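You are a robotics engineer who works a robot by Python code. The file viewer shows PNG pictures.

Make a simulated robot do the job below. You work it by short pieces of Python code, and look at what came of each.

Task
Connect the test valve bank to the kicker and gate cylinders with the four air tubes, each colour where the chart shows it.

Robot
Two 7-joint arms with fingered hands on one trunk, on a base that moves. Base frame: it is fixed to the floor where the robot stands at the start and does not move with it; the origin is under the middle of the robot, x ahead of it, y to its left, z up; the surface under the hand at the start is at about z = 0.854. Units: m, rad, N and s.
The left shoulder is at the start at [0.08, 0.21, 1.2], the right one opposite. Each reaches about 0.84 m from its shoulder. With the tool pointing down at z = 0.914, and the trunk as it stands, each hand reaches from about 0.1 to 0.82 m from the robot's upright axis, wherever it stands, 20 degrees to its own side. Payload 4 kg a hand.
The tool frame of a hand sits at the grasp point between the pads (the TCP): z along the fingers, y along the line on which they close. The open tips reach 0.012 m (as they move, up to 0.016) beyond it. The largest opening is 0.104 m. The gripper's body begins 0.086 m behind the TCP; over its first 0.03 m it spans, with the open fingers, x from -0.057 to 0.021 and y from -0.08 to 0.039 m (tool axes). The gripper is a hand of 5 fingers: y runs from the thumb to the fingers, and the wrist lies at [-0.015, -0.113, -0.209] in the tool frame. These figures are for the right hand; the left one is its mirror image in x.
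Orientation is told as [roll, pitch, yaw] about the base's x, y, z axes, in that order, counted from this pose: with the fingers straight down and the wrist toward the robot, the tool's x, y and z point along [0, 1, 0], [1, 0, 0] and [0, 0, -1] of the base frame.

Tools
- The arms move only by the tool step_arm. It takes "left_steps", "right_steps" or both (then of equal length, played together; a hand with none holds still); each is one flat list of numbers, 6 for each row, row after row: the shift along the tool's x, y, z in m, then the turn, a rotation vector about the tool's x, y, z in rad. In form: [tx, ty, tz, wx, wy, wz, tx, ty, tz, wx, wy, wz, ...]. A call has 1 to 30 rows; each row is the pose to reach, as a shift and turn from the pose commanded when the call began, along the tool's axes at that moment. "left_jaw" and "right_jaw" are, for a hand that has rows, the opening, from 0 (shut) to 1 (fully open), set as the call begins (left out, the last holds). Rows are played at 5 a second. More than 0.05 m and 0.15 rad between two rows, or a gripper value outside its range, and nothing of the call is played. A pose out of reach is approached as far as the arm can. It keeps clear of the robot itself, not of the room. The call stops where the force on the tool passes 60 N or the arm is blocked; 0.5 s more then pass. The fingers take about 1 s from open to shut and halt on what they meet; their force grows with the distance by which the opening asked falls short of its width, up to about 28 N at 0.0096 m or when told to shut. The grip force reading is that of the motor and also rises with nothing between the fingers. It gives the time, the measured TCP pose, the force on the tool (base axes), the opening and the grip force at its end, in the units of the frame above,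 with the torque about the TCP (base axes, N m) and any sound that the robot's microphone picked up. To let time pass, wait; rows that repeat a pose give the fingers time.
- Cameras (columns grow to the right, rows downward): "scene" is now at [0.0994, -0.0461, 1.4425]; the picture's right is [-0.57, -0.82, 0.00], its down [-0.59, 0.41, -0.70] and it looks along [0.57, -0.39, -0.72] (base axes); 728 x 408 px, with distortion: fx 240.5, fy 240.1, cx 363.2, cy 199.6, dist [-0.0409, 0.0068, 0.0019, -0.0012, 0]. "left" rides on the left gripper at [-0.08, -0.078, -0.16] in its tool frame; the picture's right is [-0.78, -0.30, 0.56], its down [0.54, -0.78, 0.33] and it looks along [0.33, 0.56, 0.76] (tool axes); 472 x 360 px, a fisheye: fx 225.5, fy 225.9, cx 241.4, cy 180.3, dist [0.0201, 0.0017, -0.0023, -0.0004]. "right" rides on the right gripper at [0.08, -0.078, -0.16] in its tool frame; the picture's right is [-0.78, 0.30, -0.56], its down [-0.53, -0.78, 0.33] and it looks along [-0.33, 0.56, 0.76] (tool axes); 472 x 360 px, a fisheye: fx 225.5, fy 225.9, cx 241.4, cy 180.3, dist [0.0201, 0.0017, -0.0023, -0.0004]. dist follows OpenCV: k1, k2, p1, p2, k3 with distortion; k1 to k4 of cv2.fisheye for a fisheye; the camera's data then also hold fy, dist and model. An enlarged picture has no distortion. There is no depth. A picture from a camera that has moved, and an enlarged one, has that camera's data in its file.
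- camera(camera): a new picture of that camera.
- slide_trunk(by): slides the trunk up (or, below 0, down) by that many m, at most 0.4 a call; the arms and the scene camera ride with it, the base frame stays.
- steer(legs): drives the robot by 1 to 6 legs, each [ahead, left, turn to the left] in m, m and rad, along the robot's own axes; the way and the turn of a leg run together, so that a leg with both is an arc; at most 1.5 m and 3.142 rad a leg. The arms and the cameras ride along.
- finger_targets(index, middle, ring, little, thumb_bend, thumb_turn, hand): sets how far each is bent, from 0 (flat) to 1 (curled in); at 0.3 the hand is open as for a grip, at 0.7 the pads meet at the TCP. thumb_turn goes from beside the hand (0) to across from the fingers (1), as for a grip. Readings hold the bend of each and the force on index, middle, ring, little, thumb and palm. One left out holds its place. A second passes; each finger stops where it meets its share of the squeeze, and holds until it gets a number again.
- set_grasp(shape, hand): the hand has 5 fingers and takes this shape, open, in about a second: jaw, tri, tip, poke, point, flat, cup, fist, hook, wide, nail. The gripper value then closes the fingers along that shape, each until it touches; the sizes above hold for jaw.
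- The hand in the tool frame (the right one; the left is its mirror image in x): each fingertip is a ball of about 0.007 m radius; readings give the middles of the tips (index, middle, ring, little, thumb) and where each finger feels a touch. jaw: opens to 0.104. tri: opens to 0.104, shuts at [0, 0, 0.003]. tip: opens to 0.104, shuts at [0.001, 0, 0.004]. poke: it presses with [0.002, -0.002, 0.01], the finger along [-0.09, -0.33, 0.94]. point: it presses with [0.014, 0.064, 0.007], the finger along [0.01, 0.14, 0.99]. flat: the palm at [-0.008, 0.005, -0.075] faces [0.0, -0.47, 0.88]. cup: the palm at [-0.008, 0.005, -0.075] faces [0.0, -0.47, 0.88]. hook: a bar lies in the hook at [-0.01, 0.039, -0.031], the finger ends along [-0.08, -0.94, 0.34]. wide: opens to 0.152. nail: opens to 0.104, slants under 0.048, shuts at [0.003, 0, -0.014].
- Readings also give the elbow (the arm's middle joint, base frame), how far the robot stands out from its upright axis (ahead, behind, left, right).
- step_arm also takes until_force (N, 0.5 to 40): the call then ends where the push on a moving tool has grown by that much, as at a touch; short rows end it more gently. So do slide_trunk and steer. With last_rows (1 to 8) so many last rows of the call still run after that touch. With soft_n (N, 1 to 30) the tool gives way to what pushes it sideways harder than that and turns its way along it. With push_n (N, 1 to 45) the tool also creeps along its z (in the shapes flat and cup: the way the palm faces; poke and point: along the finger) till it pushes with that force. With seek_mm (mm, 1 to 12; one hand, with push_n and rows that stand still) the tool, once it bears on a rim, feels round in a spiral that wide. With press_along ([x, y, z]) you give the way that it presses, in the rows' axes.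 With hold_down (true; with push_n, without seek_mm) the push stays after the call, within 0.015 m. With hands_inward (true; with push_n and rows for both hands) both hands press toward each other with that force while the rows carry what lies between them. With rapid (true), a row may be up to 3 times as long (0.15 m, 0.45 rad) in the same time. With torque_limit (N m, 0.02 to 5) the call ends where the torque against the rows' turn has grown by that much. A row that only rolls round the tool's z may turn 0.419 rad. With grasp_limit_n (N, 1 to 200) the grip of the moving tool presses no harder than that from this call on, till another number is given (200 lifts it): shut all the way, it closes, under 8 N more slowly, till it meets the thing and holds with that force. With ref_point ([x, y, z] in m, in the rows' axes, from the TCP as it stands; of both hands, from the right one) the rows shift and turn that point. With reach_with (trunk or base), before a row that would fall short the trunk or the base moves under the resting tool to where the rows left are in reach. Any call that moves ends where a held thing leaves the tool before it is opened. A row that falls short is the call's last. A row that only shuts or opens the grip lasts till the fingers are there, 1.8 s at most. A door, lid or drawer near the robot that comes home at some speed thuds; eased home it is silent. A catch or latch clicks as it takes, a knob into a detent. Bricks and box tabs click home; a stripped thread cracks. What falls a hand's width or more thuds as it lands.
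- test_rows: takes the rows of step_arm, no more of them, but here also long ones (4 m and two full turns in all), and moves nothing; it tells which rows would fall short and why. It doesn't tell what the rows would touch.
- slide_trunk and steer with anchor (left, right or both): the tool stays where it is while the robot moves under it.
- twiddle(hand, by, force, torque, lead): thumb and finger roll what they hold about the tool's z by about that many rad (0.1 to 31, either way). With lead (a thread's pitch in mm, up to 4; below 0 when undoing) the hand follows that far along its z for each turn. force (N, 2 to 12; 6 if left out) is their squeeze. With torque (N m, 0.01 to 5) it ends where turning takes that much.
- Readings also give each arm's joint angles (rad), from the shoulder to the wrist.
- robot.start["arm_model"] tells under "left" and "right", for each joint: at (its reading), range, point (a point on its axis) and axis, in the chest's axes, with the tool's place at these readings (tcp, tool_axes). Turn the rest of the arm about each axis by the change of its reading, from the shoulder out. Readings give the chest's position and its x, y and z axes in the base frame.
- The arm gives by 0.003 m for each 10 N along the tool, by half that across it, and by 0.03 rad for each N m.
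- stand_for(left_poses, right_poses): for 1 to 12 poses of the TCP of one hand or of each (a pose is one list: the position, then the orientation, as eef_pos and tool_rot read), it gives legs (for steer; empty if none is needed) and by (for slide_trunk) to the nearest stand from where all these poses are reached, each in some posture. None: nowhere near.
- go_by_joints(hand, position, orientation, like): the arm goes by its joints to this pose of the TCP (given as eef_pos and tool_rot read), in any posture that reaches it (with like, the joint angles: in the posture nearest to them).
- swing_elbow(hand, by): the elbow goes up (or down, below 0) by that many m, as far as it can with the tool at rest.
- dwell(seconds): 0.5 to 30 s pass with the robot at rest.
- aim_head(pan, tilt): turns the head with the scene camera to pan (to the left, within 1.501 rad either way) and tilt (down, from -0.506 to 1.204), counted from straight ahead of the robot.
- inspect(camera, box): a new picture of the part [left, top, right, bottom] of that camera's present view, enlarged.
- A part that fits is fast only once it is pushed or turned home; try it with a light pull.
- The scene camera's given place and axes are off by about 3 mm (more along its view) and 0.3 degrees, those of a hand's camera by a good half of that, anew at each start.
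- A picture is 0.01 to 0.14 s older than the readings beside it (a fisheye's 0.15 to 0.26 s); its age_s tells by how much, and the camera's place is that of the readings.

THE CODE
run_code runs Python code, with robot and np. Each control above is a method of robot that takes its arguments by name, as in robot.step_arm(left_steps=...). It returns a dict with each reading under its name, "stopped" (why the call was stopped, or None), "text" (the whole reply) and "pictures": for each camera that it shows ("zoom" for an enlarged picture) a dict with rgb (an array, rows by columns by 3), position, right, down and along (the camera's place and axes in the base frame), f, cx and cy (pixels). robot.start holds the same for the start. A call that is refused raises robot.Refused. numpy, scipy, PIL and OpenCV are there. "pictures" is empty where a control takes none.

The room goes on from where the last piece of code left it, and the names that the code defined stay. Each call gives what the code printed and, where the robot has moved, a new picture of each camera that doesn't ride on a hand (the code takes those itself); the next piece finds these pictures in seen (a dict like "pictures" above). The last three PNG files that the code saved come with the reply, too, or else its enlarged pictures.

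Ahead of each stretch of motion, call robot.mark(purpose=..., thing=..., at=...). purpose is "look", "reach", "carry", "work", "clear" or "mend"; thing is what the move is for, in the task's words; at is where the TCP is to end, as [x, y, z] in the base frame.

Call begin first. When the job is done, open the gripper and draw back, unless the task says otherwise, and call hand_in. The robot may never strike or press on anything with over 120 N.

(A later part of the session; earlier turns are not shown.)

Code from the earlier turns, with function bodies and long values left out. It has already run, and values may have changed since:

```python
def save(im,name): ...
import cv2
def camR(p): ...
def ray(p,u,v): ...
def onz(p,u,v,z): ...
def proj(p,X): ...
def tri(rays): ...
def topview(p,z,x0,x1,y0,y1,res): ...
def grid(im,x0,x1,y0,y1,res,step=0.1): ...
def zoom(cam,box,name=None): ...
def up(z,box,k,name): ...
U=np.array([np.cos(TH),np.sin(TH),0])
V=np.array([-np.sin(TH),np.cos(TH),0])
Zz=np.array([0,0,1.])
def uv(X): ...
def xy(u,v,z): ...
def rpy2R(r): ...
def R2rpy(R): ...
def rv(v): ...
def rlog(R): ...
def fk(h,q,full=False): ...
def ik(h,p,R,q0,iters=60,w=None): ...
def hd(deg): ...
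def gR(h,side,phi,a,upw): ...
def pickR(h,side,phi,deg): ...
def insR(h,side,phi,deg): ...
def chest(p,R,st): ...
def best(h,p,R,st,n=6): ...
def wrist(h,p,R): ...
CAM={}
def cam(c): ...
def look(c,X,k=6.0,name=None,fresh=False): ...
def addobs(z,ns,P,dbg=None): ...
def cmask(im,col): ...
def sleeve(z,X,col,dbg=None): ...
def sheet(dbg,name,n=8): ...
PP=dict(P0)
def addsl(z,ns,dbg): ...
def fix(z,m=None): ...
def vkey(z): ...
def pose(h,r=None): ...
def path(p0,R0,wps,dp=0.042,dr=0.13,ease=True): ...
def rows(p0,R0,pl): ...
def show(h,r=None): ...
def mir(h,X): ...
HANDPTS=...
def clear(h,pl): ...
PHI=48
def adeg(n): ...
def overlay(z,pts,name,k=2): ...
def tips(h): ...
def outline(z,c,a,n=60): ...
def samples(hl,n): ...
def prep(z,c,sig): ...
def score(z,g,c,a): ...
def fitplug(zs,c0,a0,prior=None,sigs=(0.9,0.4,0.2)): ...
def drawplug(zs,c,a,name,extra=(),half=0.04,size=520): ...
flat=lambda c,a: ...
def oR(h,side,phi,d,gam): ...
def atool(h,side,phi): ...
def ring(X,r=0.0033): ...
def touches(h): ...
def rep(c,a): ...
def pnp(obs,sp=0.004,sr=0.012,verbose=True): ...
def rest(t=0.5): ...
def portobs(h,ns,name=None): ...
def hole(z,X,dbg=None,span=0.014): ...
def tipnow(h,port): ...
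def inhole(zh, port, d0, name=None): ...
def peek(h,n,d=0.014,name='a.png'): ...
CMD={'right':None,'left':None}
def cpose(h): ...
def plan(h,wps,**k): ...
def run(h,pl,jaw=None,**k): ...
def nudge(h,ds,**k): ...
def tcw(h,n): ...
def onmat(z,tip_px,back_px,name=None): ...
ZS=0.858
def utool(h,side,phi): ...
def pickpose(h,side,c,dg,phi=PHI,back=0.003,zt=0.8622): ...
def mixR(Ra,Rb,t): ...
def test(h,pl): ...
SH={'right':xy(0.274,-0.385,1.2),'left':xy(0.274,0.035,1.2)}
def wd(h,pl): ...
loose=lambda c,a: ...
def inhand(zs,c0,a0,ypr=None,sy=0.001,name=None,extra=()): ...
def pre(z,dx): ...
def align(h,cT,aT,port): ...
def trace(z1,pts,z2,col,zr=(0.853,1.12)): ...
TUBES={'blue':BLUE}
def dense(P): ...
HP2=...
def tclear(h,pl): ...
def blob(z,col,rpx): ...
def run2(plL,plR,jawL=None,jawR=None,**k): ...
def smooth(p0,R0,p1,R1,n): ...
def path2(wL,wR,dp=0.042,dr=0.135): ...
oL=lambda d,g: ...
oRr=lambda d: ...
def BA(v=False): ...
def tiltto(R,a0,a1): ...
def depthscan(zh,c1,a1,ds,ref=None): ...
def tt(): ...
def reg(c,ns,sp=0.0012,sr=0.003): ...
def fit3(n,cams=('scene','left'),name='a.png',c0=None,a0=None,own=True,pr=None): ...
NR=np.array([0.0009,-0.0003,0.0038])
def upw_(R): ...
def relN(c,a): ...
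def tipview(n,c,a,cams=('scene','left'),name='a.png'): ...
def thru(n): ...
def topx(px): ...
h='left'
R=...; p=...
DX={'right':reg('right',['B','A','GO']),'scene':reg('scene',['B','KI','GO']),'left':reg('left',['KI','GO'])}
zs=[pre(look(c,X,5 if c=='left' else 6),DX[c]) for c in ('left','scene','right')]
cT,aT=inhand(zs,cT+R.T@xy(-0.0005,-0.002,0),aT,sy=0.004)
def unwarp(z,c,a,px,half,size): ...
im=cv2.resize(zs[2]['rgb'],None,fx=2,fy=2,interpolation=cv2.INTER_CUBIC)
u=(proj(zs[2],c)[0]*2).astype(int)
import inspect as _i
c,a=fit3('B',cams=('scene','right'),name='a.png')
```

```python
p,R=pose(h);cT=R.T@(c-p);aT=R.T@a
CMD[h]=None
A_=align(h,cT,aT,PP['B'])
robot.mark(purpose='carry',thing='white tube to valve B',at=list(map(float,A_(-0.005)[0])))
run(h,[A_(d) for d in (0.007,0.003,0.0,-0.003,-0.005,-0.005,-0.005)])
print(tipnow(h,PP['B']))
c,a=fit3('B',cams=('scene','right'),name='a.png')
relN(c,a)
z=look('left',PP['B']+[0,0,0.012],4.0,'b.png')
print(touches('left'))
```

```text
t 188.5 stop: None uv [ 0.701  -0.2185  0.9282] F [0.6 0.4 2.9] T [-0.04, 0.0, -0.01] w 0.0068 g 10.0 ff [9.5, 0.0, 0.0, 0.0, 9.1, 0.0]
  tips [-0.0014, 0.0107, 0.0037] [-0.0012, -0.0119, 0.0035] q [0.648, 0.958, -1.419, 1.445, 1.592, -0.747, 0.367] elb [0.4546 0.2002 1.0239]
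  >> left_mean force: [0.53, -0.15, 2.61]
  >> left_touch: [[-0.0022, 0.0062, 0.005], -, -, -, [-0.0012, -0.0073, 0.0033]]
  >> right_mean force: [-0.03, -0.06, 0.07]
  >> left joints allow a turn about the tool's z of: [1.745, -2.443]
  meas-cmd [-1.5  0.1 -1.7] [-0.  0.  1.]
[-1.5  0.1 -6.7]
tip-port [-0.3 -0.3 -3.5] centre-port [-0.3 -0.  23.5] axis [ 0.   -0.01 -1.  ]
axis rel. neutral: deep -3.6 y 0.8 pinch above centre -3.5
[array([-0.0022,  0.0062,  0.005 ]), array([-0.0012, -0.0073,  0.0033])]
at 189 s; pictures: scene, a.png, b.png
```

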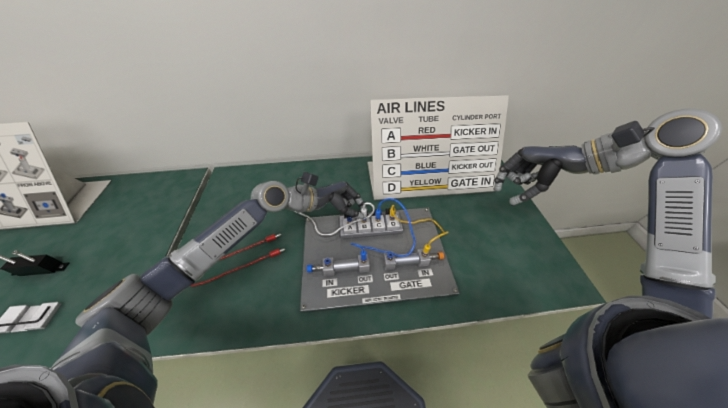

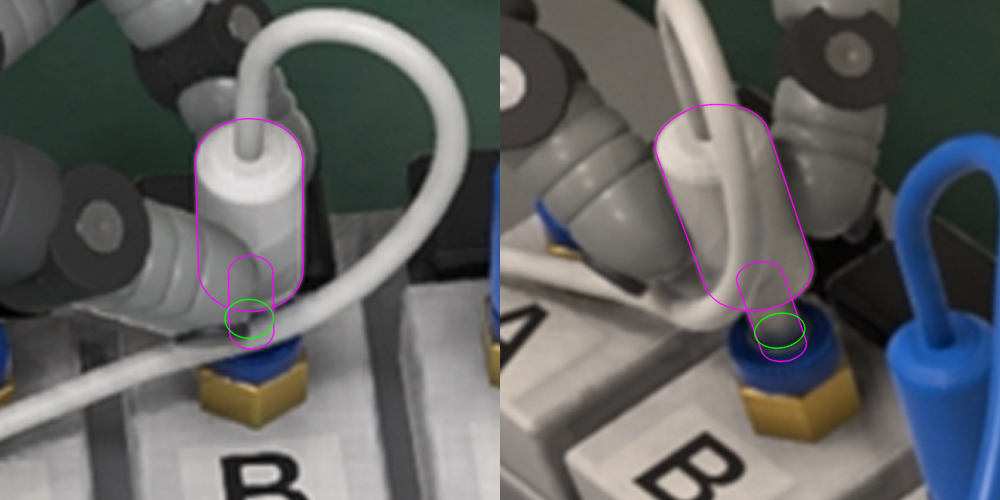

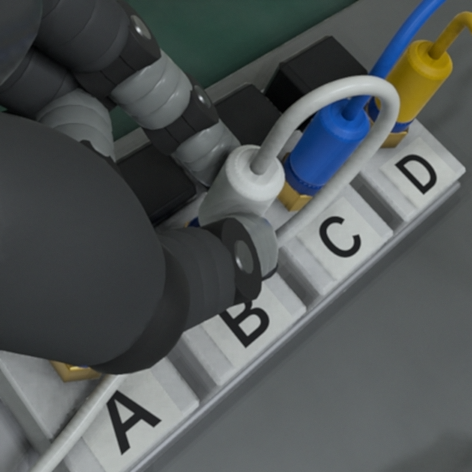

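```python
zs=[pre(look(k,PP['B']+[0,0,0.015],6),DX[k]) for k in ('scene','right','left')]
drawplug(zs,PP['B']+[0,0,0.027-0.0035],-Zz,'a.png',[ring(PP['B'])],0.025,size=500)
drawplug(zs,PP['B']+[0,0,0.027-0.0065],-Zz,'b.png',[ring(PP['B'])],0.025,size=500)
```

```text
at 189 s; pictures: a.png, b.png
```

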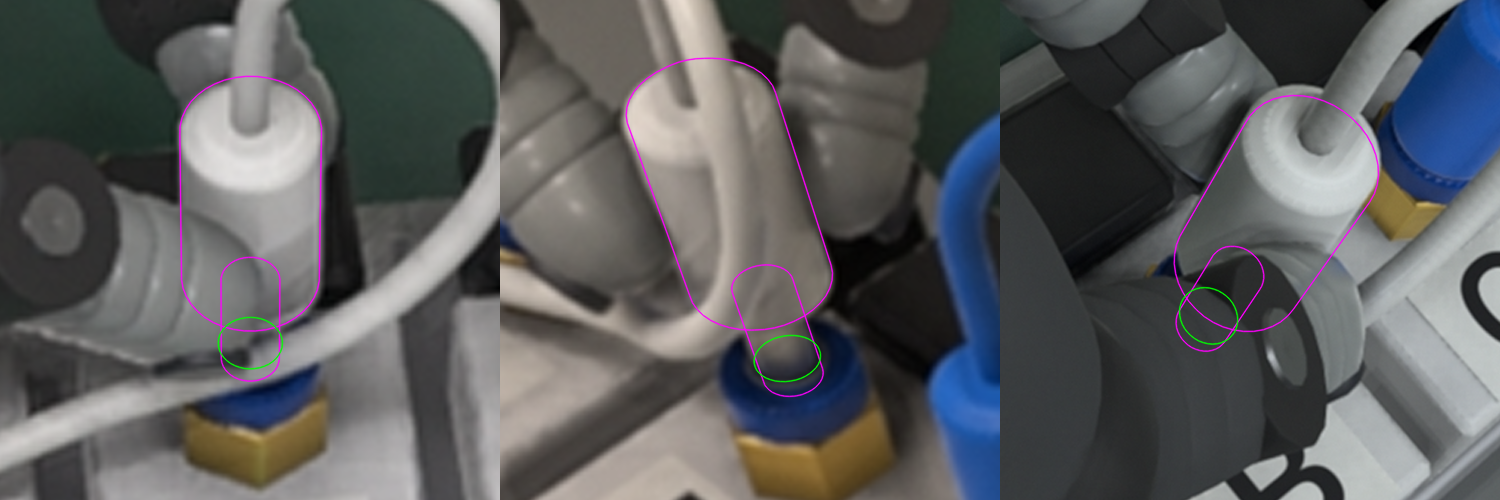

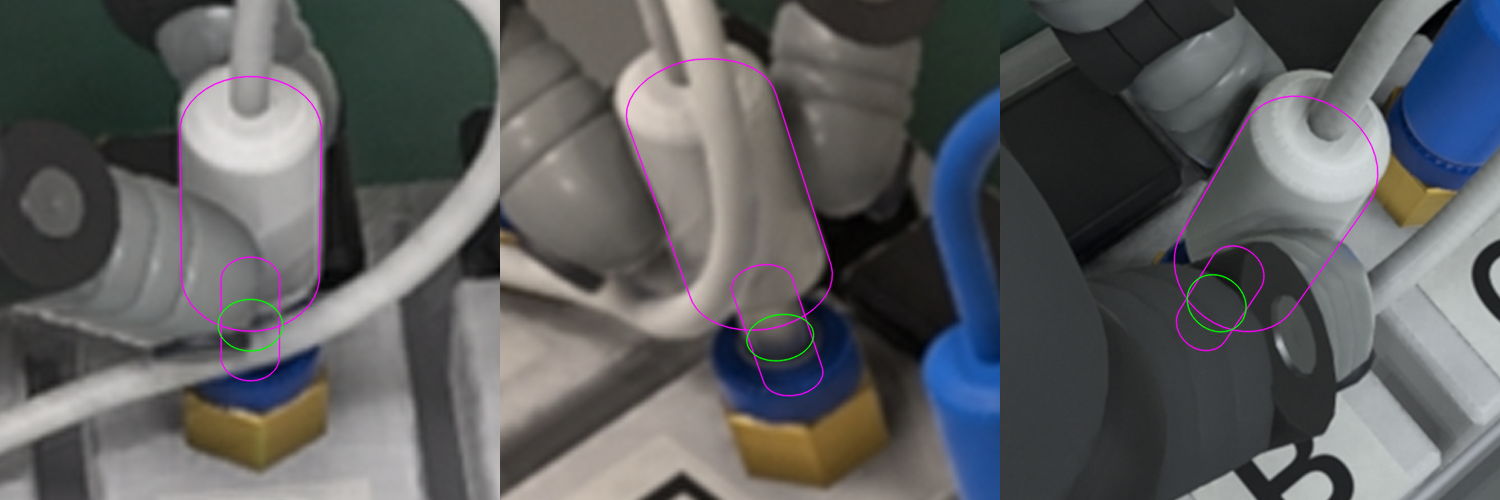

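```python
robot.mark(purpose='work',thing='white tube into valve B',at=list(map(float,cpose(h)[0]+[0,0,-0.004])))
nudge(h,[(0,0,-2),(0,0,-4),(0,0,-4),(0,0,-4)])
c,a=fit3('B',cams=('scene','right'),name='a.png')
relN(c,a)
z=look('left',PP['B']+[0,0,0.012],4.0,'b.png')
print(touches('left'))
```

```text
t 189.5 stop: None uv [ 0.7009 -0.2194  0.9262] F [0.7 0.  2.4] T [-0.06, -0.05, 0.01] w 0.0067 g 10.1 ff [11.0, 0.1, 0.0, 0.0, 10.0, 0.0]
  tips [-0.0003, 0.0102, 0.0054] [-0.0012, -0.0119, 0.0035] q [0.648, 0.951, -1.419, 1.44, 1.592, -0.744, 0.358] elb [0.4553 0.1977 1.0223]
  >> left_mean force: [0.86, -0.65, 3.2]
  >> left_touch: [[-0.0007, 0.0063, 0.0046], -, -, -, [-0.0023, -0.0069, 0.0041]]
  >> right_mean force: [-0.01, -0.27, 0.12]
  >> left joints allow a turn about the tool's z of: [1.745, -2.443]
  meas-cmd [-1.6 -0.8  0.3] [-0. -2.  2.]
tip-port [-3.1 -3.  -6.2] centre-port [-0.8 -0.2 20.5] axis [-0.083 -0.102 -0.991]
axis rel. neutral: deep -3.4 y 0.0 pinch above centre -2.1
[array([-0.0007,  0.0063,  0.0046]), array([-0.0023, -0.0069,  0.0041])]
at 190 s; pictures: scene, a.png, b.png
```

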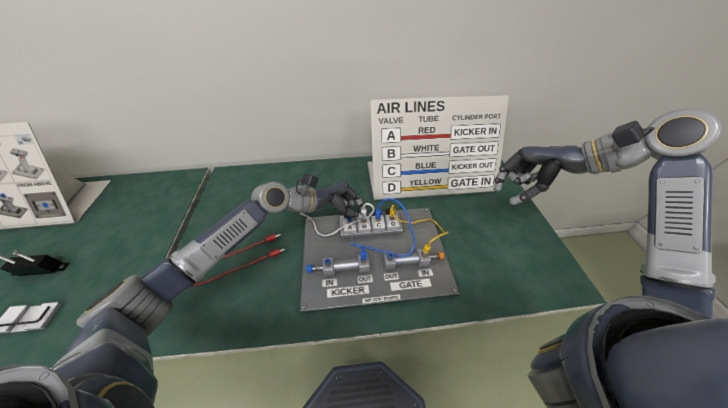

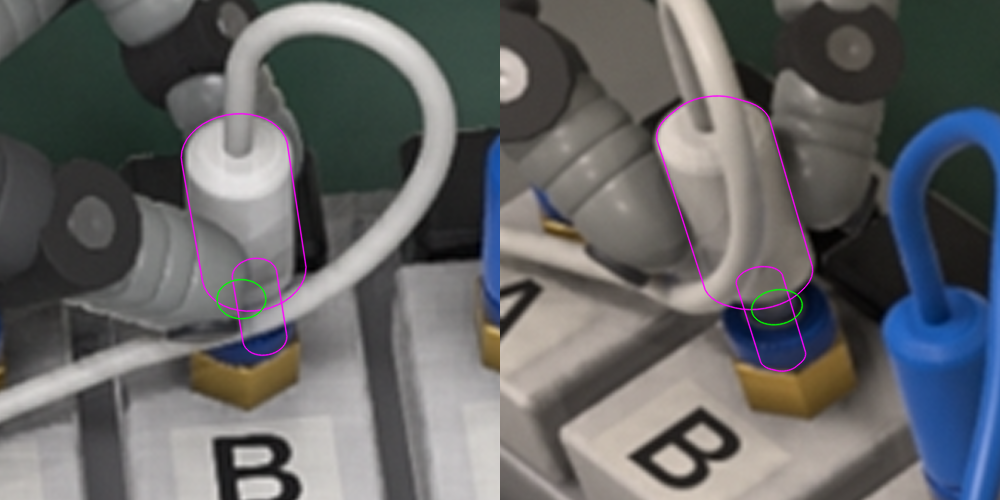

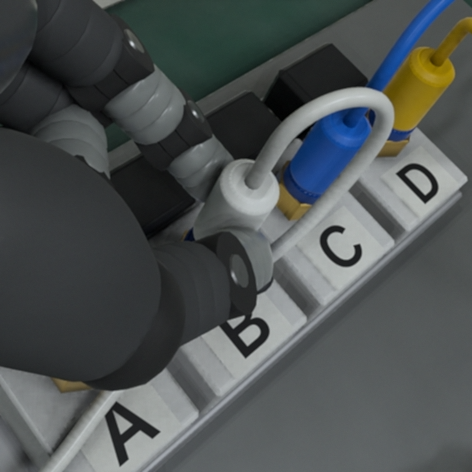

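```python
c0=PP['B']+[0,0,0.027-0.0062]
relN(c0,-Zz)
p,R=cpose(h);N=p+R@mir(h,NR);w=upw_(R)
print('cmd-based N-c0',np.round(uv(N-c0)*1000,1),'deep',(c0-N)@w*1000,'y',(c0-N)@R[:,1]*1000)
d=-w*0.0030+Zz*0.0030
robot.mark(purpose='work',thing='white tube into valve B',at=list(map(float,p+d)))
run(h,[(p,R),(p+Zz*0.001,R),(p+d*0.6,R),(p+d,R),(p+d,R),(p+d,R)],jaw=0.18)
c,a=fit3('B',cams=('scene','right'),name='tmp.jpg',c0=c0,a0=-Zz,pr=thru('B'))
relN(c,a);tipview('B',c,a,('scene','right'),'a.png')
z=look('left',PP['B']+[0,0,0.012],4.0,'b.png')
```

```text
axis rel. neutral: deep -2.6 y 0.8 pinch above centre -2.8
cmd-based N-c0 [ 1.9  3.4 -3.2] deep -3.9336391367693726 y -0.4319884048018722
t 191.7 stop: None uv [ 0.6994 -0.2221  0.9275] F [-0.1  0.2 -0.3] T [0.01, 0.02, -0.01] w 0.0153 g 0.0 ff [0.0, 0.0, 0.0, 0.0, 0.1, 0.0]
  tips [0.0005, 0.0173, 0.0049] [0.0005, -0.0186, 0.0036] q [0.644, 0.953, -1.422, 1.449, 1.58, -0.742, 0.377] elb [0.4552 0.1986 1.0237]
  >> left_mean force: [-0.47, -0.08, -0.2]
  >> right_mean force: [-0.39, -0.03, 0.02]
  >> left joints allow a turn about the tool's z of: [1.745, -2.618]
  meas-cmd [-1.8 -0.8 -1.4] [ 1. -2. -1.]
tip-port [ 0.3 -0.1 -7.2] centre-port [-1.2  0.  19.8] axis [ 0.056 -0.003 -0.998]
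axis rel. neutral: deep 0.1 y -0.0 pinch above centre -0.5
at 192 s; pictures: scene, a.png, b.png
```

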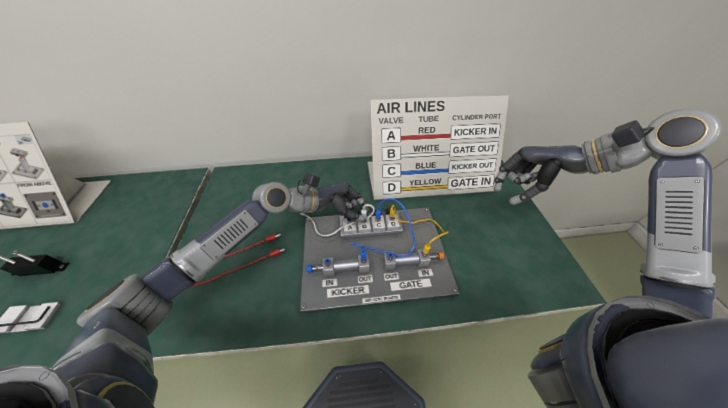

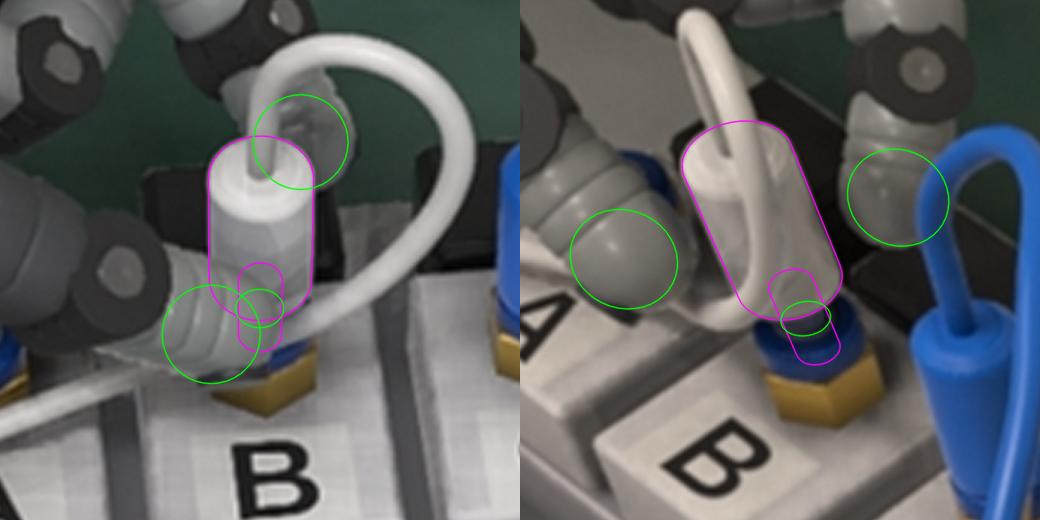

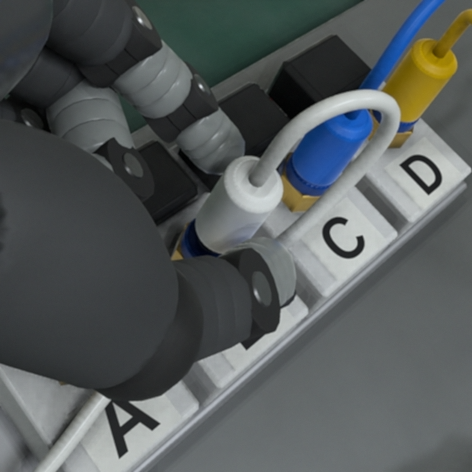

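```python
p,R=cpose(h);w=upw_(R)
p1=p+w*0.0006+Zz*0.002
run(h,[(p1,R)]*6,jaw=0.0,grasp_limit_n=16)
c,a=fit3('B',cams=('scene','right'),name='tmp.jpg',c0=c,a0=-Zz,pr=thru('B'))
relN(c,a);tipview('B',c,a,('scene','right'),'a.png')
print(touches(h))
```

```text
t 193.4 stop: None uv [ 0.6988 -0.2219  0.93  ] F [-0.2 -1.2  0.6] T [-0.01, 0.04, 0.01] w 0.0065 g 7.6 ff [15.5, 0.0, 0.0, 0.0, 15.3, 0.1]
  tips [-0.0012, 0.0099, 0.0043] [0.0005, -0.0116, 0.0038] q [0.644, 0.956, -1.419, 1.452, 1.58, -0.745, 0.38] elb [0.4541 0.1969 1.0224]
  >> left_mean force: [-0.65, 0.25, 0.0]
  >> left_touch: [[-0.0013, 0.0057, 0.0051], -, -, -, [0.0002, -0.0082, 0.0022]]
  >> right_mean force: [-0.08, -0.1, 0.06]
  >> left joints allow a turn about the tool's z of: [1.745, -2.618]
  meas-cmd [-2.7 -1.1 -0.9] [ 0. -1.  1.]
tip-port [ 0.1 -0.3 -6.7] centre-port [-0.6  0.9 20.3] axis [ 0.024 -0.045 -0.999]
axis rel. neutral: deep 1.2 y 0.7 pinch above centre 1.5
[array([-0.0013,  0.0057,  0.0051]), array([ 0.0002, -0.0082,  0.0022])]
at 193 s; pictures: scene, a.png
```

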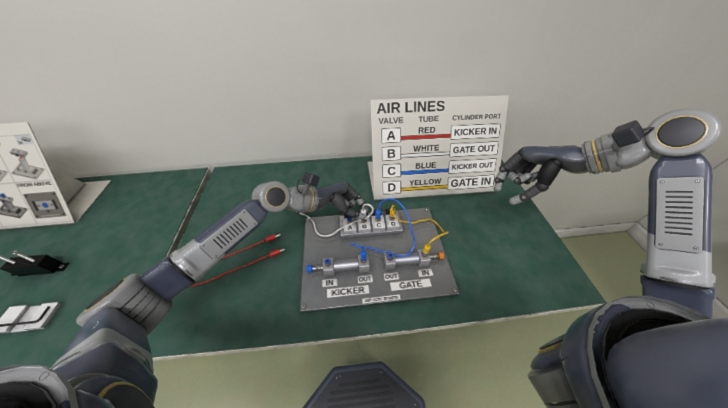

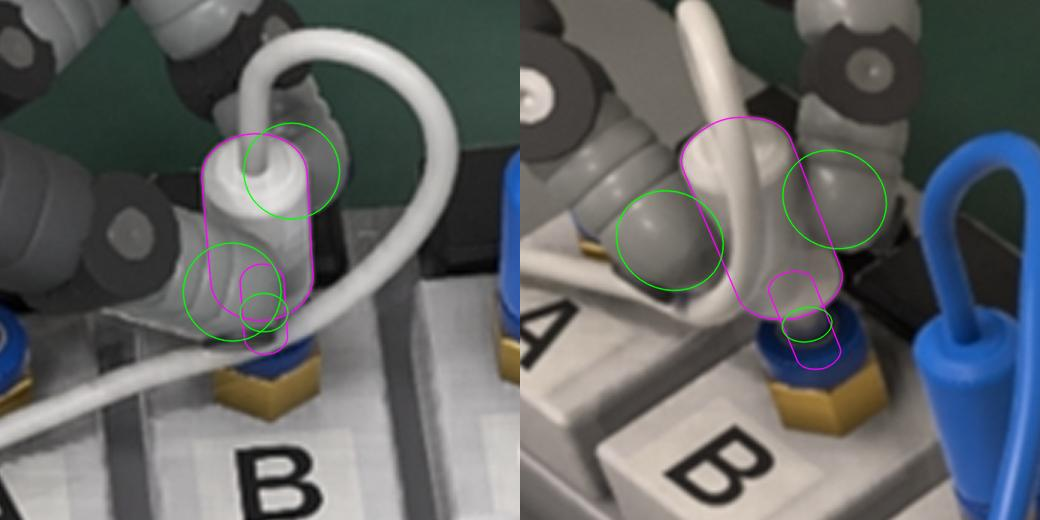

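```python
wu=uv(upw_(cpose(h)[1]))
def dn(ds,k=0.1): return [(-wu[0]*k*d,-wu[1]*k*d,-d) for d in ds]
nudge(h,dn([2.5,5,7,7,7]))
c,a=fit3('B',cams=('scene','right'),name='tmp.jpg',c0=c-Zz*0.003,a0=-Zz,pr=thru('B'))
relN(c,a);tipview('B',c,a,('scene','right'),'a.png')
print(touches(h))
```

```text
t 194.7 stop: None uv [ 0.6994 -0.2228  0.924 ] F [ 1.4 -1.3  5.5] T [-0.02, 0.01, -0.01] w 0.0078 g 16.3 ff [18.4, 0.0, 0.0, 0.0, 16.3, 0.0]
  tips [-0.0013, 0.0109, 0.0042] [-0.0007, -0.0131, 0.0024] q [0.644, 0.944, -1.417, 1.443, 1.581, -0.738, 0.361] elb [0.4544 0.1949 1.0218]
  >> left_mean force: [1.0, -1.54, 5.59]
  >> left_touch: [[-0.0006, 0.0066, 0.0042], -, -, -, [-0.0004, -0.0089, 0.0026]]
  >> right_mean force: [0.04, -0.12, -0.06]
  >> left joints allow a turn about the tool's z of: [1.745, -2.618]
  meas-cmd [-1.8 -1.3  0.1] [-3. -4.  1.]
tip-port [ 0.2 -0.1 -8.4] centre-port [-0.5  0.1 18.6] axis [ 0.023 -0.006 -1.   ]
axis rel. neutral: deep 1.0 y 0.4 pinch above centre -2.8
[array([-0.0006,  0.0066,  0.0042]), array([-0.0004, -0.0089,  0.0026])]
at 195 s; pictures: scene, a.png
```

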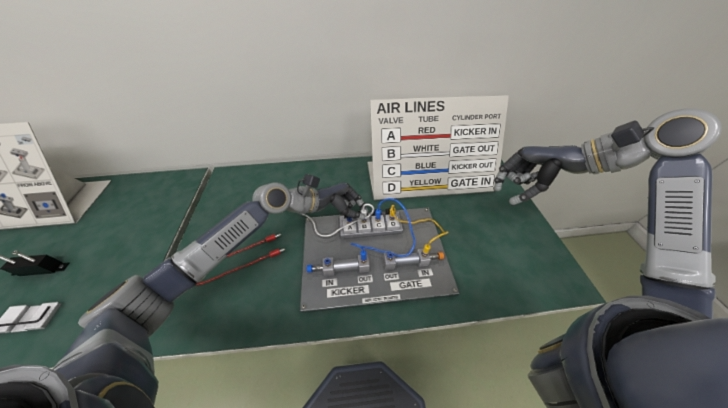

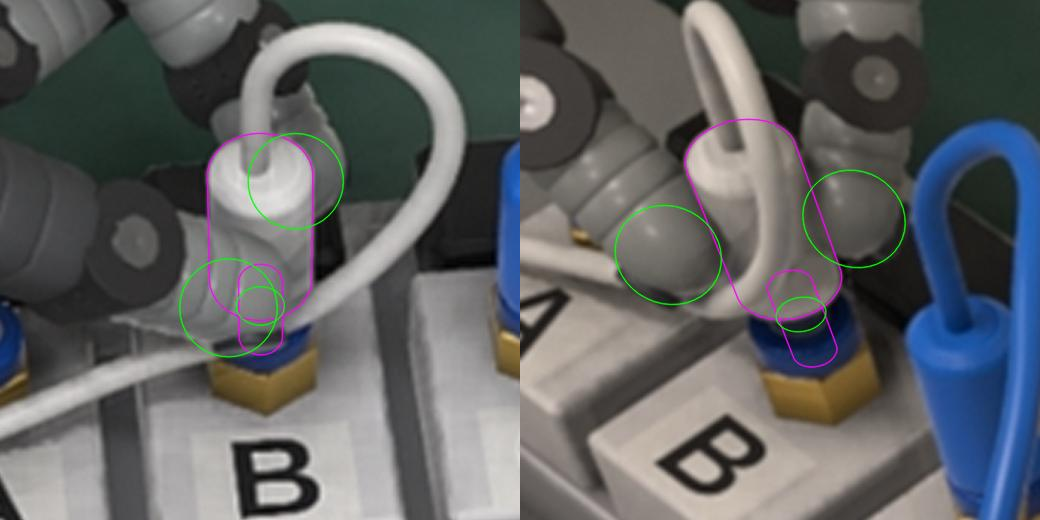

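```python
zs=[pre(look(k,PP['B']+[0,0,0.008],6),DX[k]) for k in ('scene','right','left')]
ex=[np.array([PP['B']+xy(-r,0,z_) for z_ in (-0.01,0.02)]) for r in (0.007,0.012,0.017)]+[np.array([PP['B']+xy(-r,0,z_) for r in (0.005,0.02)]) for z_ in (0,0.005,0.01)]
drawplug(zs,c,a,'a.png',[],0.028,size=600)
drawplug(zs,c,a,'b.png',ex,0.028,size=600)
```

```text
at 195 s; pictures: a.png, b.png
```

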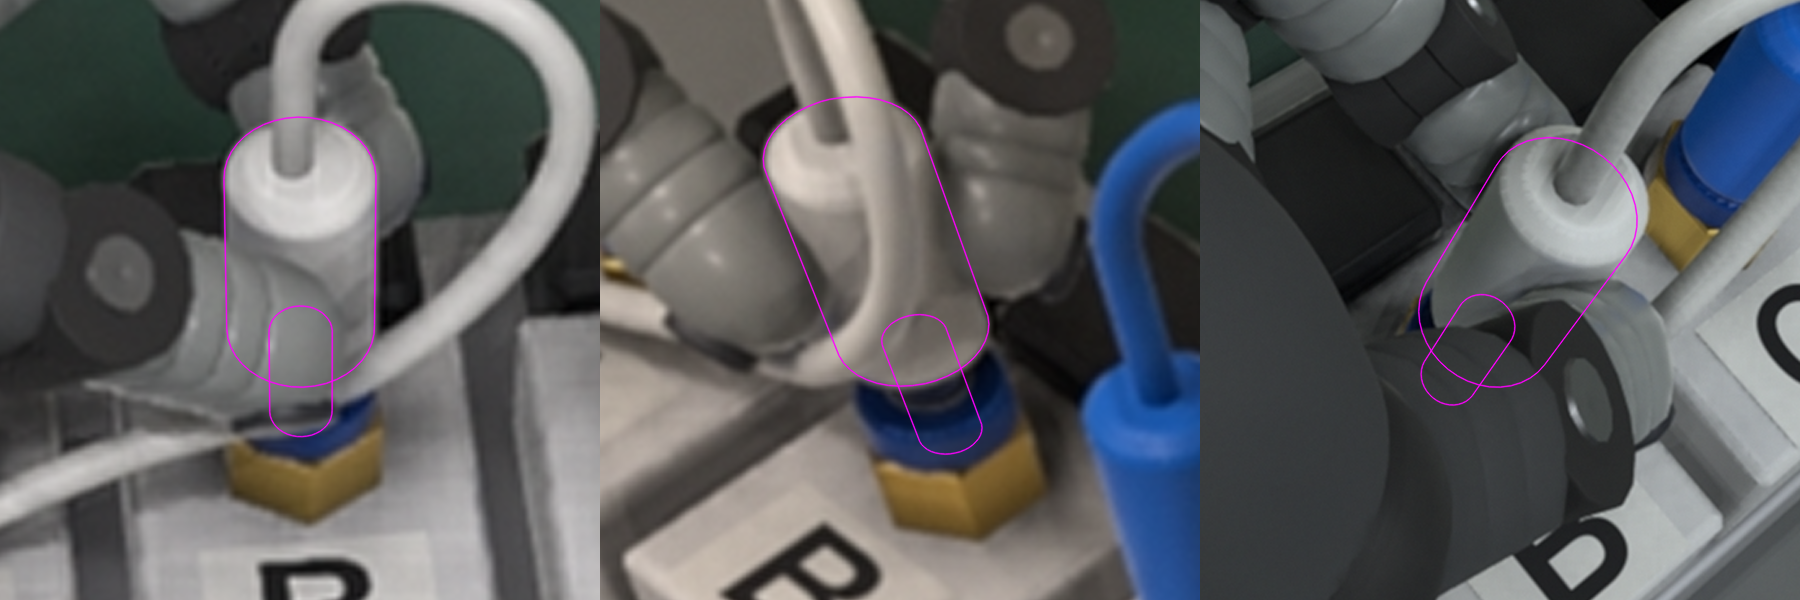

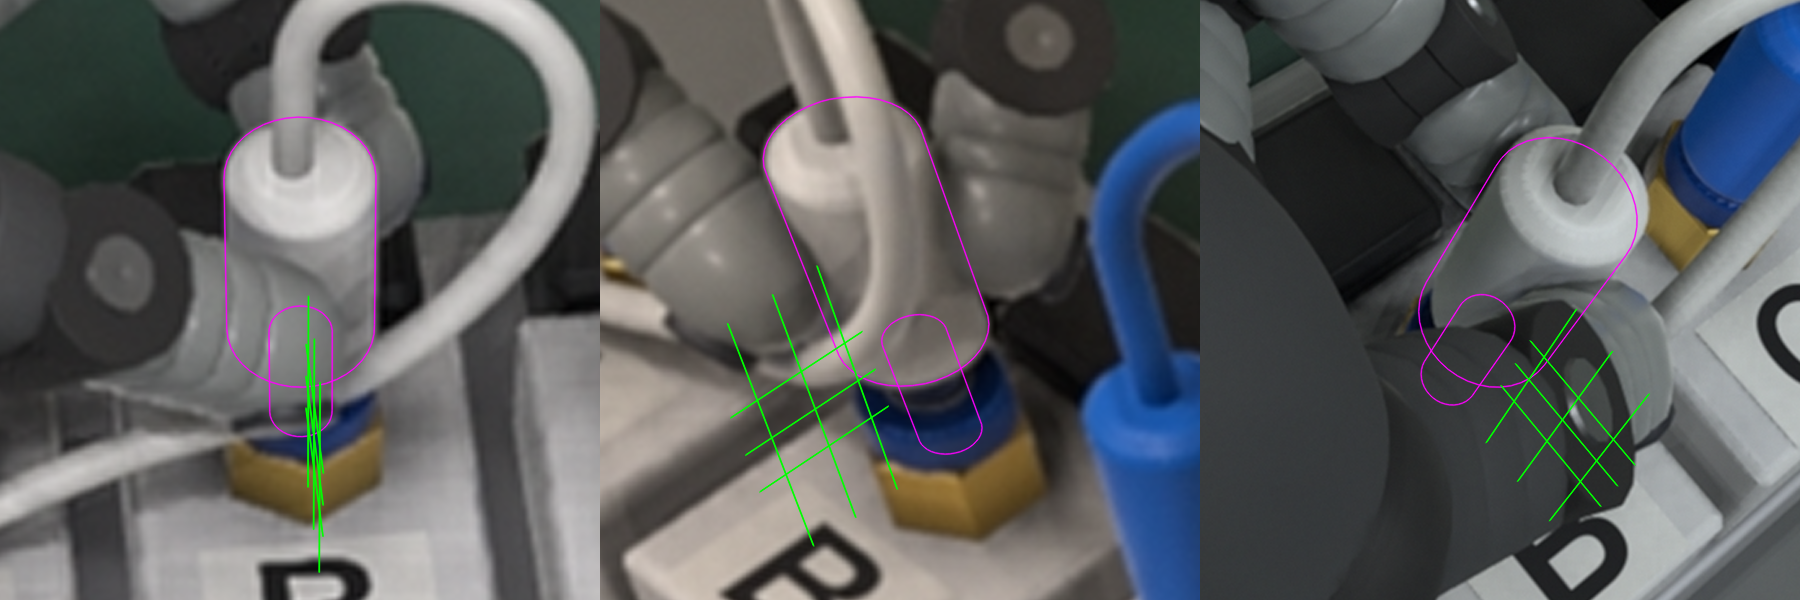

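```python
nudge(h,dn([1.5,4,7,10,12.5,14,14,14],0.08),jaw=0.0,grasp_limit_n=26)
c,a=fit3('B',cams=('scene','right'),name='tmp.jpg',c0=PP['B']+[0,0,0.015],a0=-Zz,pr=thru('B'))
relN(c,a);tipview('B',c,a,('scene','right'),'a.png')
print(touches(h))
```

```text
t 196.3 stop: None uv [ 0.7005 -0.2223  0.9189] F [ 1.3  0.3 17.2] T [-0.06, -0.01, 0.04] w 0.005 g 26.2 ff [28.2, 0.0, 0.0, 0.0, 26.0, 0.0]
  tips [-0.0014, 0.009, 0.0042] [-0.0027, -0.0124, 0.0028] q [0.641, 0.92, -1.414, 1.422, 1.588, -0.73, 0.328] elb [0.454  0.1928 1.0134]
  >> left_mean force: [0.87, -0.5, 17.5]
  >> left_touch: [[-0.0001, 0.0065, 0.004], -, -, -, [-0.0021, -0.0082, 0.0028]]
  >> right_mean force: [-0.43, 0.22, -0.06]
  >> left joints allow a turn about the tool's z of: [1.571, -2.618]
  >> heard: snap
  meas-cmd [-0.2  0.2  9. ] [-14.  -4.   5.]
tip-port [  0.    0.2 -14.4] centre-port [ 0.  -0.3 12.6] axis [ 0.001  0.019 -1.   ]
axis rel. neutral: deep 0.0 y 0.0 pinch above centre -1.9
[array([-0.0001,  0.0065,  0.004 ]), array([-0.0021, -0.0082,  0.0028])]
at 196 s; pictures: scene, a.png
```

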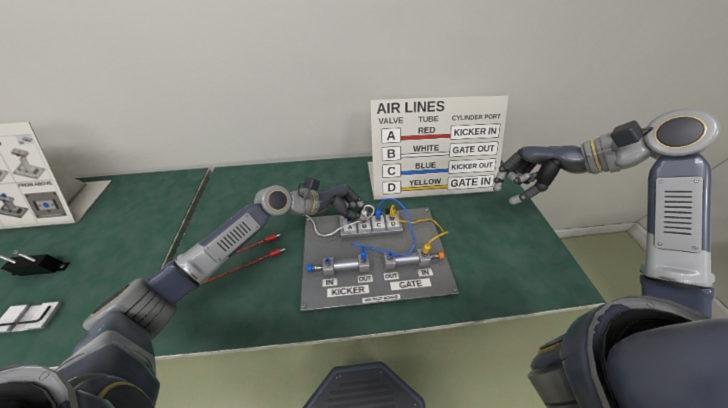

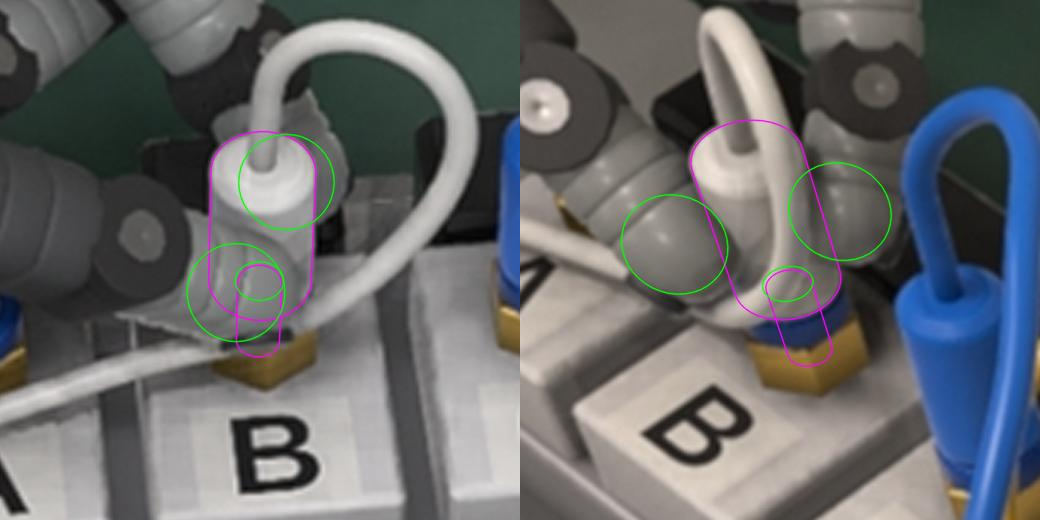

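```python
z=look('scene',xy(0.74,0.0,0.86),3.0,'a.png')
z=look('right',xy(0.76,0.0,0.86),3.0,'b.png')
save(cam('left')['rgb'],'c.png')
```

```text
at 196 s; pictures: a.png, b.png, c.png
```

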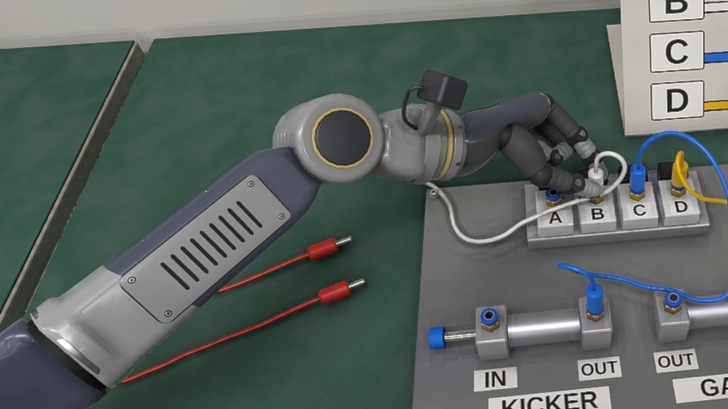

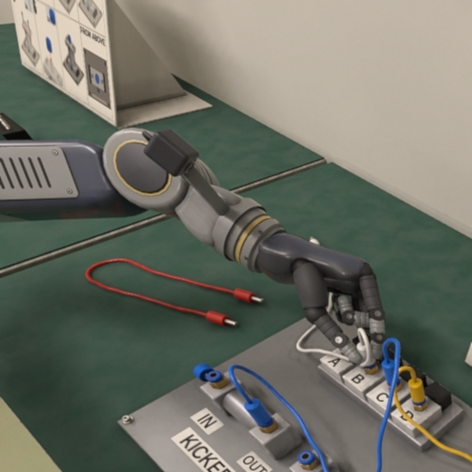

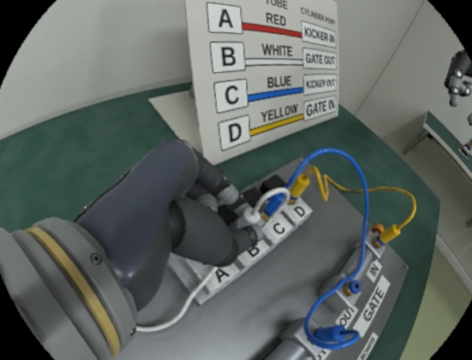

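```python
print(uv(onz(fix(z),314,240,ZS)))
z2=look('right',onz(fix(z),314,240,ZS),6.0,'a.png')
print(HANDPTS); print(HP2); print(SH); print({k:np.round([uv(x) for x in v],3).tolist() for k,v in TUBES.items()})
print(PHI)
print(uv(pose('right')[0]),np.round(np.array([uv(pose('right')[1][:,i]) for i in range(3)]),3))
```

```text
[0.8392 0.0858 0.858 ]
{'idxPIP': ([0.008, 0.035, -0.03], 0.01), 'idxMCP': ([0.012, 0.025, -0.075], 0.013), 'midDIP': ([-0.01, 0.016, -0.035], 0.008), 'ringDIP': ([-0.027, 0.01, -0.043], 0.008), 'litDIP': ([-0.04, 0.005, -0.05], 0.008), 'litMCP': ([-0.046, 0.015, -0.08], 0.012), 'thumb': ([0.002, -0.04, -0.06], 0.016), 'palm': ([-0.015, -0.04, -0.12], 0.042), 'cam': ([0.085, -0.085, -0.172], 0.03), 'flange': ([-0.015, -0.07, -0.153], 0.045), 'wrist': ([-0.015, -0.113, -0.209], 0.055)}
{'idxPIP': ([0.008, 0.035, -0.03], 0.01), 'idxMCP': ([0.012, 0.025, -0.075], 0.013), 'midDIP': ([-0.01, 0.016, -0.035], 0.008), 'ringDIP': ([-0.027, 0.01, -0.043], 0.008), 'litDIP': ([-0.04, 0.005, -0.05], 0.008), 'litMCP': ([-0.046, 0.015, -0.08], 0.012), 'thumb': ([0.002, -0.04, -0.06], 0.016), 'palm': ([-0.015, -0.04, -0.12], 0.042), 'cam': ([0.085, -0.085, -0.172], 0.03), 'flange': ([-0.015, -0.07, -0.153], 0.045), 'wrist': ([-0.015, -0.113, -0.209], 0.055), 'idxtip': ([0.001, 0.016, 0.003], 0.007), 'thtip': ([0, -0.018, 0.002], 0.009), 'thIP': ([0, -0.028, -0.018], 0.01), 'th2': ([0, -0.034, -0.038], 0.011), 'idxDIP': ([0.002, 0.026, -0.009], 0.008), 'midPIP': ([-0.01, 0.033, -0.045], 0.009), 'palm2': ([-0.015, -0.005, -0.09], 0.033), 'brk': ([0.05, -0.09, -0.17], 0.012)}
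{'right': array([ 0.1282, -0.4548,  1.2   ]), 'left': array([ 0.2698, -0.0594,  1.2   ])}
{'blue': [[0.699, -0.265, 0.92], [0.698, -0.266, 0.955], [0.696, -0.288, 0.98], [0.682, -0.306, 0.983], [0.657, -0.318, 0.975], [0.64, -0.33, 0.955], [0.614, -0.339, 0.925], [0.596, -0.341, 0.905], [0.582, -0.328, 0.895], [0.578, -0.307, 0.893], [0.587, -0.278, 0.897], [0.602, -0.229, 0.909], [0.602, -0.201, 0.924], [0.595, -0.184, 0.949], [0.581, -0.2, 0.961], [0.579, -0.212, 0.945], [0.579, -0.212, 0.92]], 'yellow': [[0.699, -0.305, 0.92], [0.697, -0.305, 0.955], [0.675, -0.3, 0.96], [0.66, -0.32, 0.925], [0.665, -0.37, 0.89], [0.67, -0.43, 0.88], [0.62, -0.45, 0.92], [0.585, -0.41, 0.965], [0.579, -0.37, 0.95], [0.579, -0.366, 0.92]]}
48
[ 0.5995 -0.5083  1.0812] [[-0.296  0.814  0.5  ]
 [ 0.939  0.344 -0.003]
 [-0.174  0.469 -0.866]]
at 196 s; pictures: a.png
```

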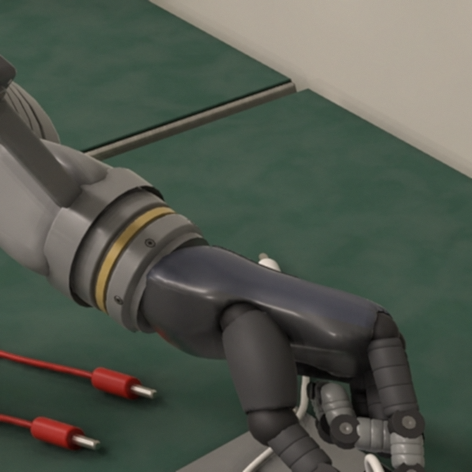

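```python
h='left'
pm,Rm=pose(h);pc,Rc=cpose(h);w=upw_(Rc)
p0=pm.copy();p0[2]=0.9215
RP=pickR('left','index',48,-75)
print('turn',np.degrees(np.linalg.norm(rlog(Rc.T@RP))))
rel=[(0.5*(pc+p0),Rc),(p0,Rc),(p0,Rc),(p0+w*0.002+Zz*0.002,Rc)]
out=path(*rel[-1],[(p0+w*0.022+Zz*0.028,Rc),(xy(0.725,-0.11,1.005),mixR(Rc,RP,0.2)),(xy(0.67,0.22,1.02),RP)])
pl=rel+out+[out[-1]]
clear(h,pl);wd(h,pl);print(test(h,pl))
```

```text
turn 40.104570028525565
18 rows {'table': (0.056, 'litDIP', 0), 'wall': (0.246, 'litMCP', 6), 'chart': (0.069, 'idxPIP', 2), 'valves': (-0.001, 'litDIP', 0), 'cyl': (0.082, 'thumb', 0)}
wrist-shoulder [0.43, 0.43, 0.43, 0.43, 0.43, 0.42, 0.41, 0.4, 0.39, 0.38, 0.38, 0.37, 0.37, 0.38, 0.38, 0.39, 0.39, 0.39]
every row is in reach
left fingertips at the last pose, as now bent (base frame): [[0.711, -0.023, 1.018], [0.704, 0.027, 1.058], [0.703, 0.044, 1.053], [0.702, 0.056, 1.049], [0.69, -0.022, 1.02]]
at 196 s; pictures: scene
```

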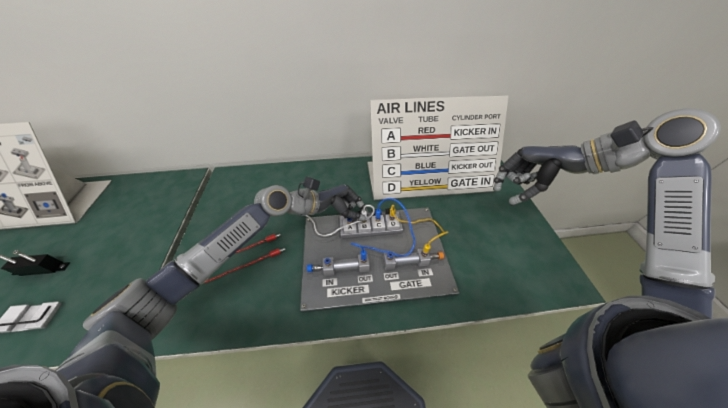

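```python
robot.mark(purpose='clear',thing='white tube at valve B',at=list(map(float,pl[-1][0])))
run(h,pl,jaw=0.26)
z=look('scene',xy(0.74,-0.08,0.87),3.0,'a.png')
z=look('right',xy(0.72,-0.1,0.88),2.5,'b.png')
save(cam('left')['rgb'],'c.png')
```

```text
t 200.3 stop: None uv [0.6682 0.2223 1.0204] F [-0.1 -0.1 -0.5] T [-0.02, -0.02, -0.02] w 0.0273 g 0.1 ff [0.1, 0.0, 0.1, 0.0, 0.0, 0.1]
  tips [0.0005, 0.0212, 0.0038] [-0.0007, -0.0228, 0.0029] q [1.646, 1.141, -1.248, 1.606, 1.693, -1.119, 0.297] elb [0.2337 0.3008 1.0671]
  >> left joints allow a turn about the tool's z of: [1.745, -2.443]
  meas-cmd [-1.8  2.3  0.4] [ 1. -1.  1.]
at 200 s; pictures: scene, a.png, b.png, c.png
```

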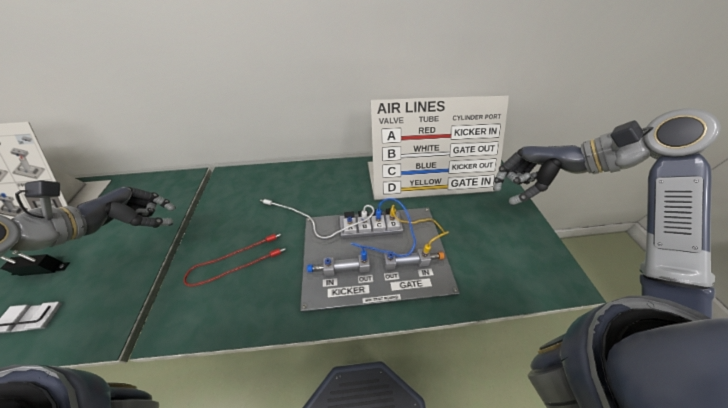

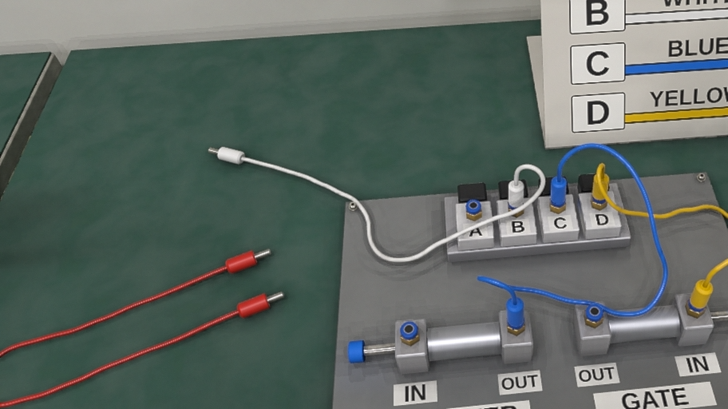

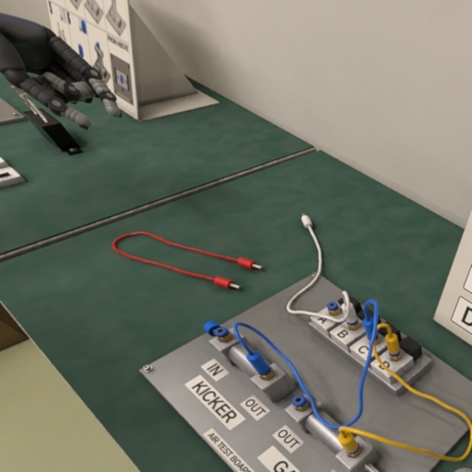

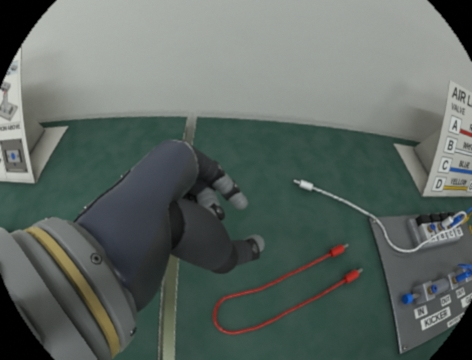

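```python
cW,dW=onmat(z0:=look('scene',xy(0.74,-0.08,0.87),3.0),(209,150),(243,160))
cR1,dR1=onmat(z0,(271,252),(227,266))
cR2,dR2=onmat(z0,(285,295),(239,310))
def m3(c,d,name,cams=('scene','left','right')):
    out=[]
    zs=[look(k,c,6) for k in cams]
    for z in zs:
        c_,a_=fitplug([z],c,hd(d),flat);dd=float(np.degrees(np.arctan2(a_@V,a_@U)));print('  ',z['cam'],np.round(uv(c_),4),round(dd,1),round(score(fix(z),prep(z,c_,0.2),c_,a_),2));out.append((c_,dd))
    drawplug(zs,*((out[0][0],hd(out[0][1]))),name,half=0.04,size=420)
    return out
oW=m3(cW,dW,'a.png');o1=m3(cR1,dR1,'b.png');o2=m3(cR2,dR2,'c.png')
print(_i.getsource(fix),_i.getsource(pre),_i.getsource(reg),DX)
```

```text
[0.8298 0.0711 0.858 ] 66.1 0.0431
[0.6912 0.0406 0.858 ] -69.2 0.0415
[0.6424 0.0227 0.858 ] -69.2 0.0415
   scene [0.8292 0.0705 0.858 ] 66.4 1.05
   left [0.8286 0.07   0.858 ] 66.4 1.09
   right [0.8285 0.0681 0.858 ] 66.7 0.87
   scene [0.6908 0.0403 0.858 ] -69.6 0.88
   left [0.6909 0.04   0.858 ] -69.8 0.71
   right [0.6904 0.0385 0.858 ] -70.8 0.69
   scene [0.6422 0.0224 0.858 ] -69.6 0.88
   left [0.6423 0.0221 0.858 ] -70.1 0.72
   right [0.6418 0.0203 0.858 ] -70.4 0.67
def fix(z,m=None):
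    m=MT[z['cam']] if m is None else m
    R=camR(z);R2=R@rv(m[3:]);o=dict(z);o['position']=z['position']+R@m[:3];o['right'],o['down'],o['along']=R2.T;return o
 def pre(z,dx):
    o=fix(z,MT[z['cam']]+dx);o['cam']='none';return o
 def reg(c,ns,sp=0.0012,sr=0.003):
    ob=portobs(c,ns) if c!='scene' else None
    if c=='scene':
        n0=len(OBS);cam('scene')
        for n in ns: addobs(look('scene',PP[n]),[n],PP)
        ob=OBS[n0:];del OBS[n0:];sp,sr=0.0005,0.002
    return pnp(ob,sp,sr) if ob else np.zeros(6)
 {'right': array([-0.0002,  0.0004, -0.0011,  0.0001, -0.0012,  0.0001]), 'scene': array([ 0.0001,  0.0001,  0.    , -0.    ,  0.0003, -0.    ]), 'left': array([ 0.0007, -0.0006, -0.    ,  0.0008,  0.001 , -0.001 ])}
at 200 s; pictures: a.png, b.png, c.png
```

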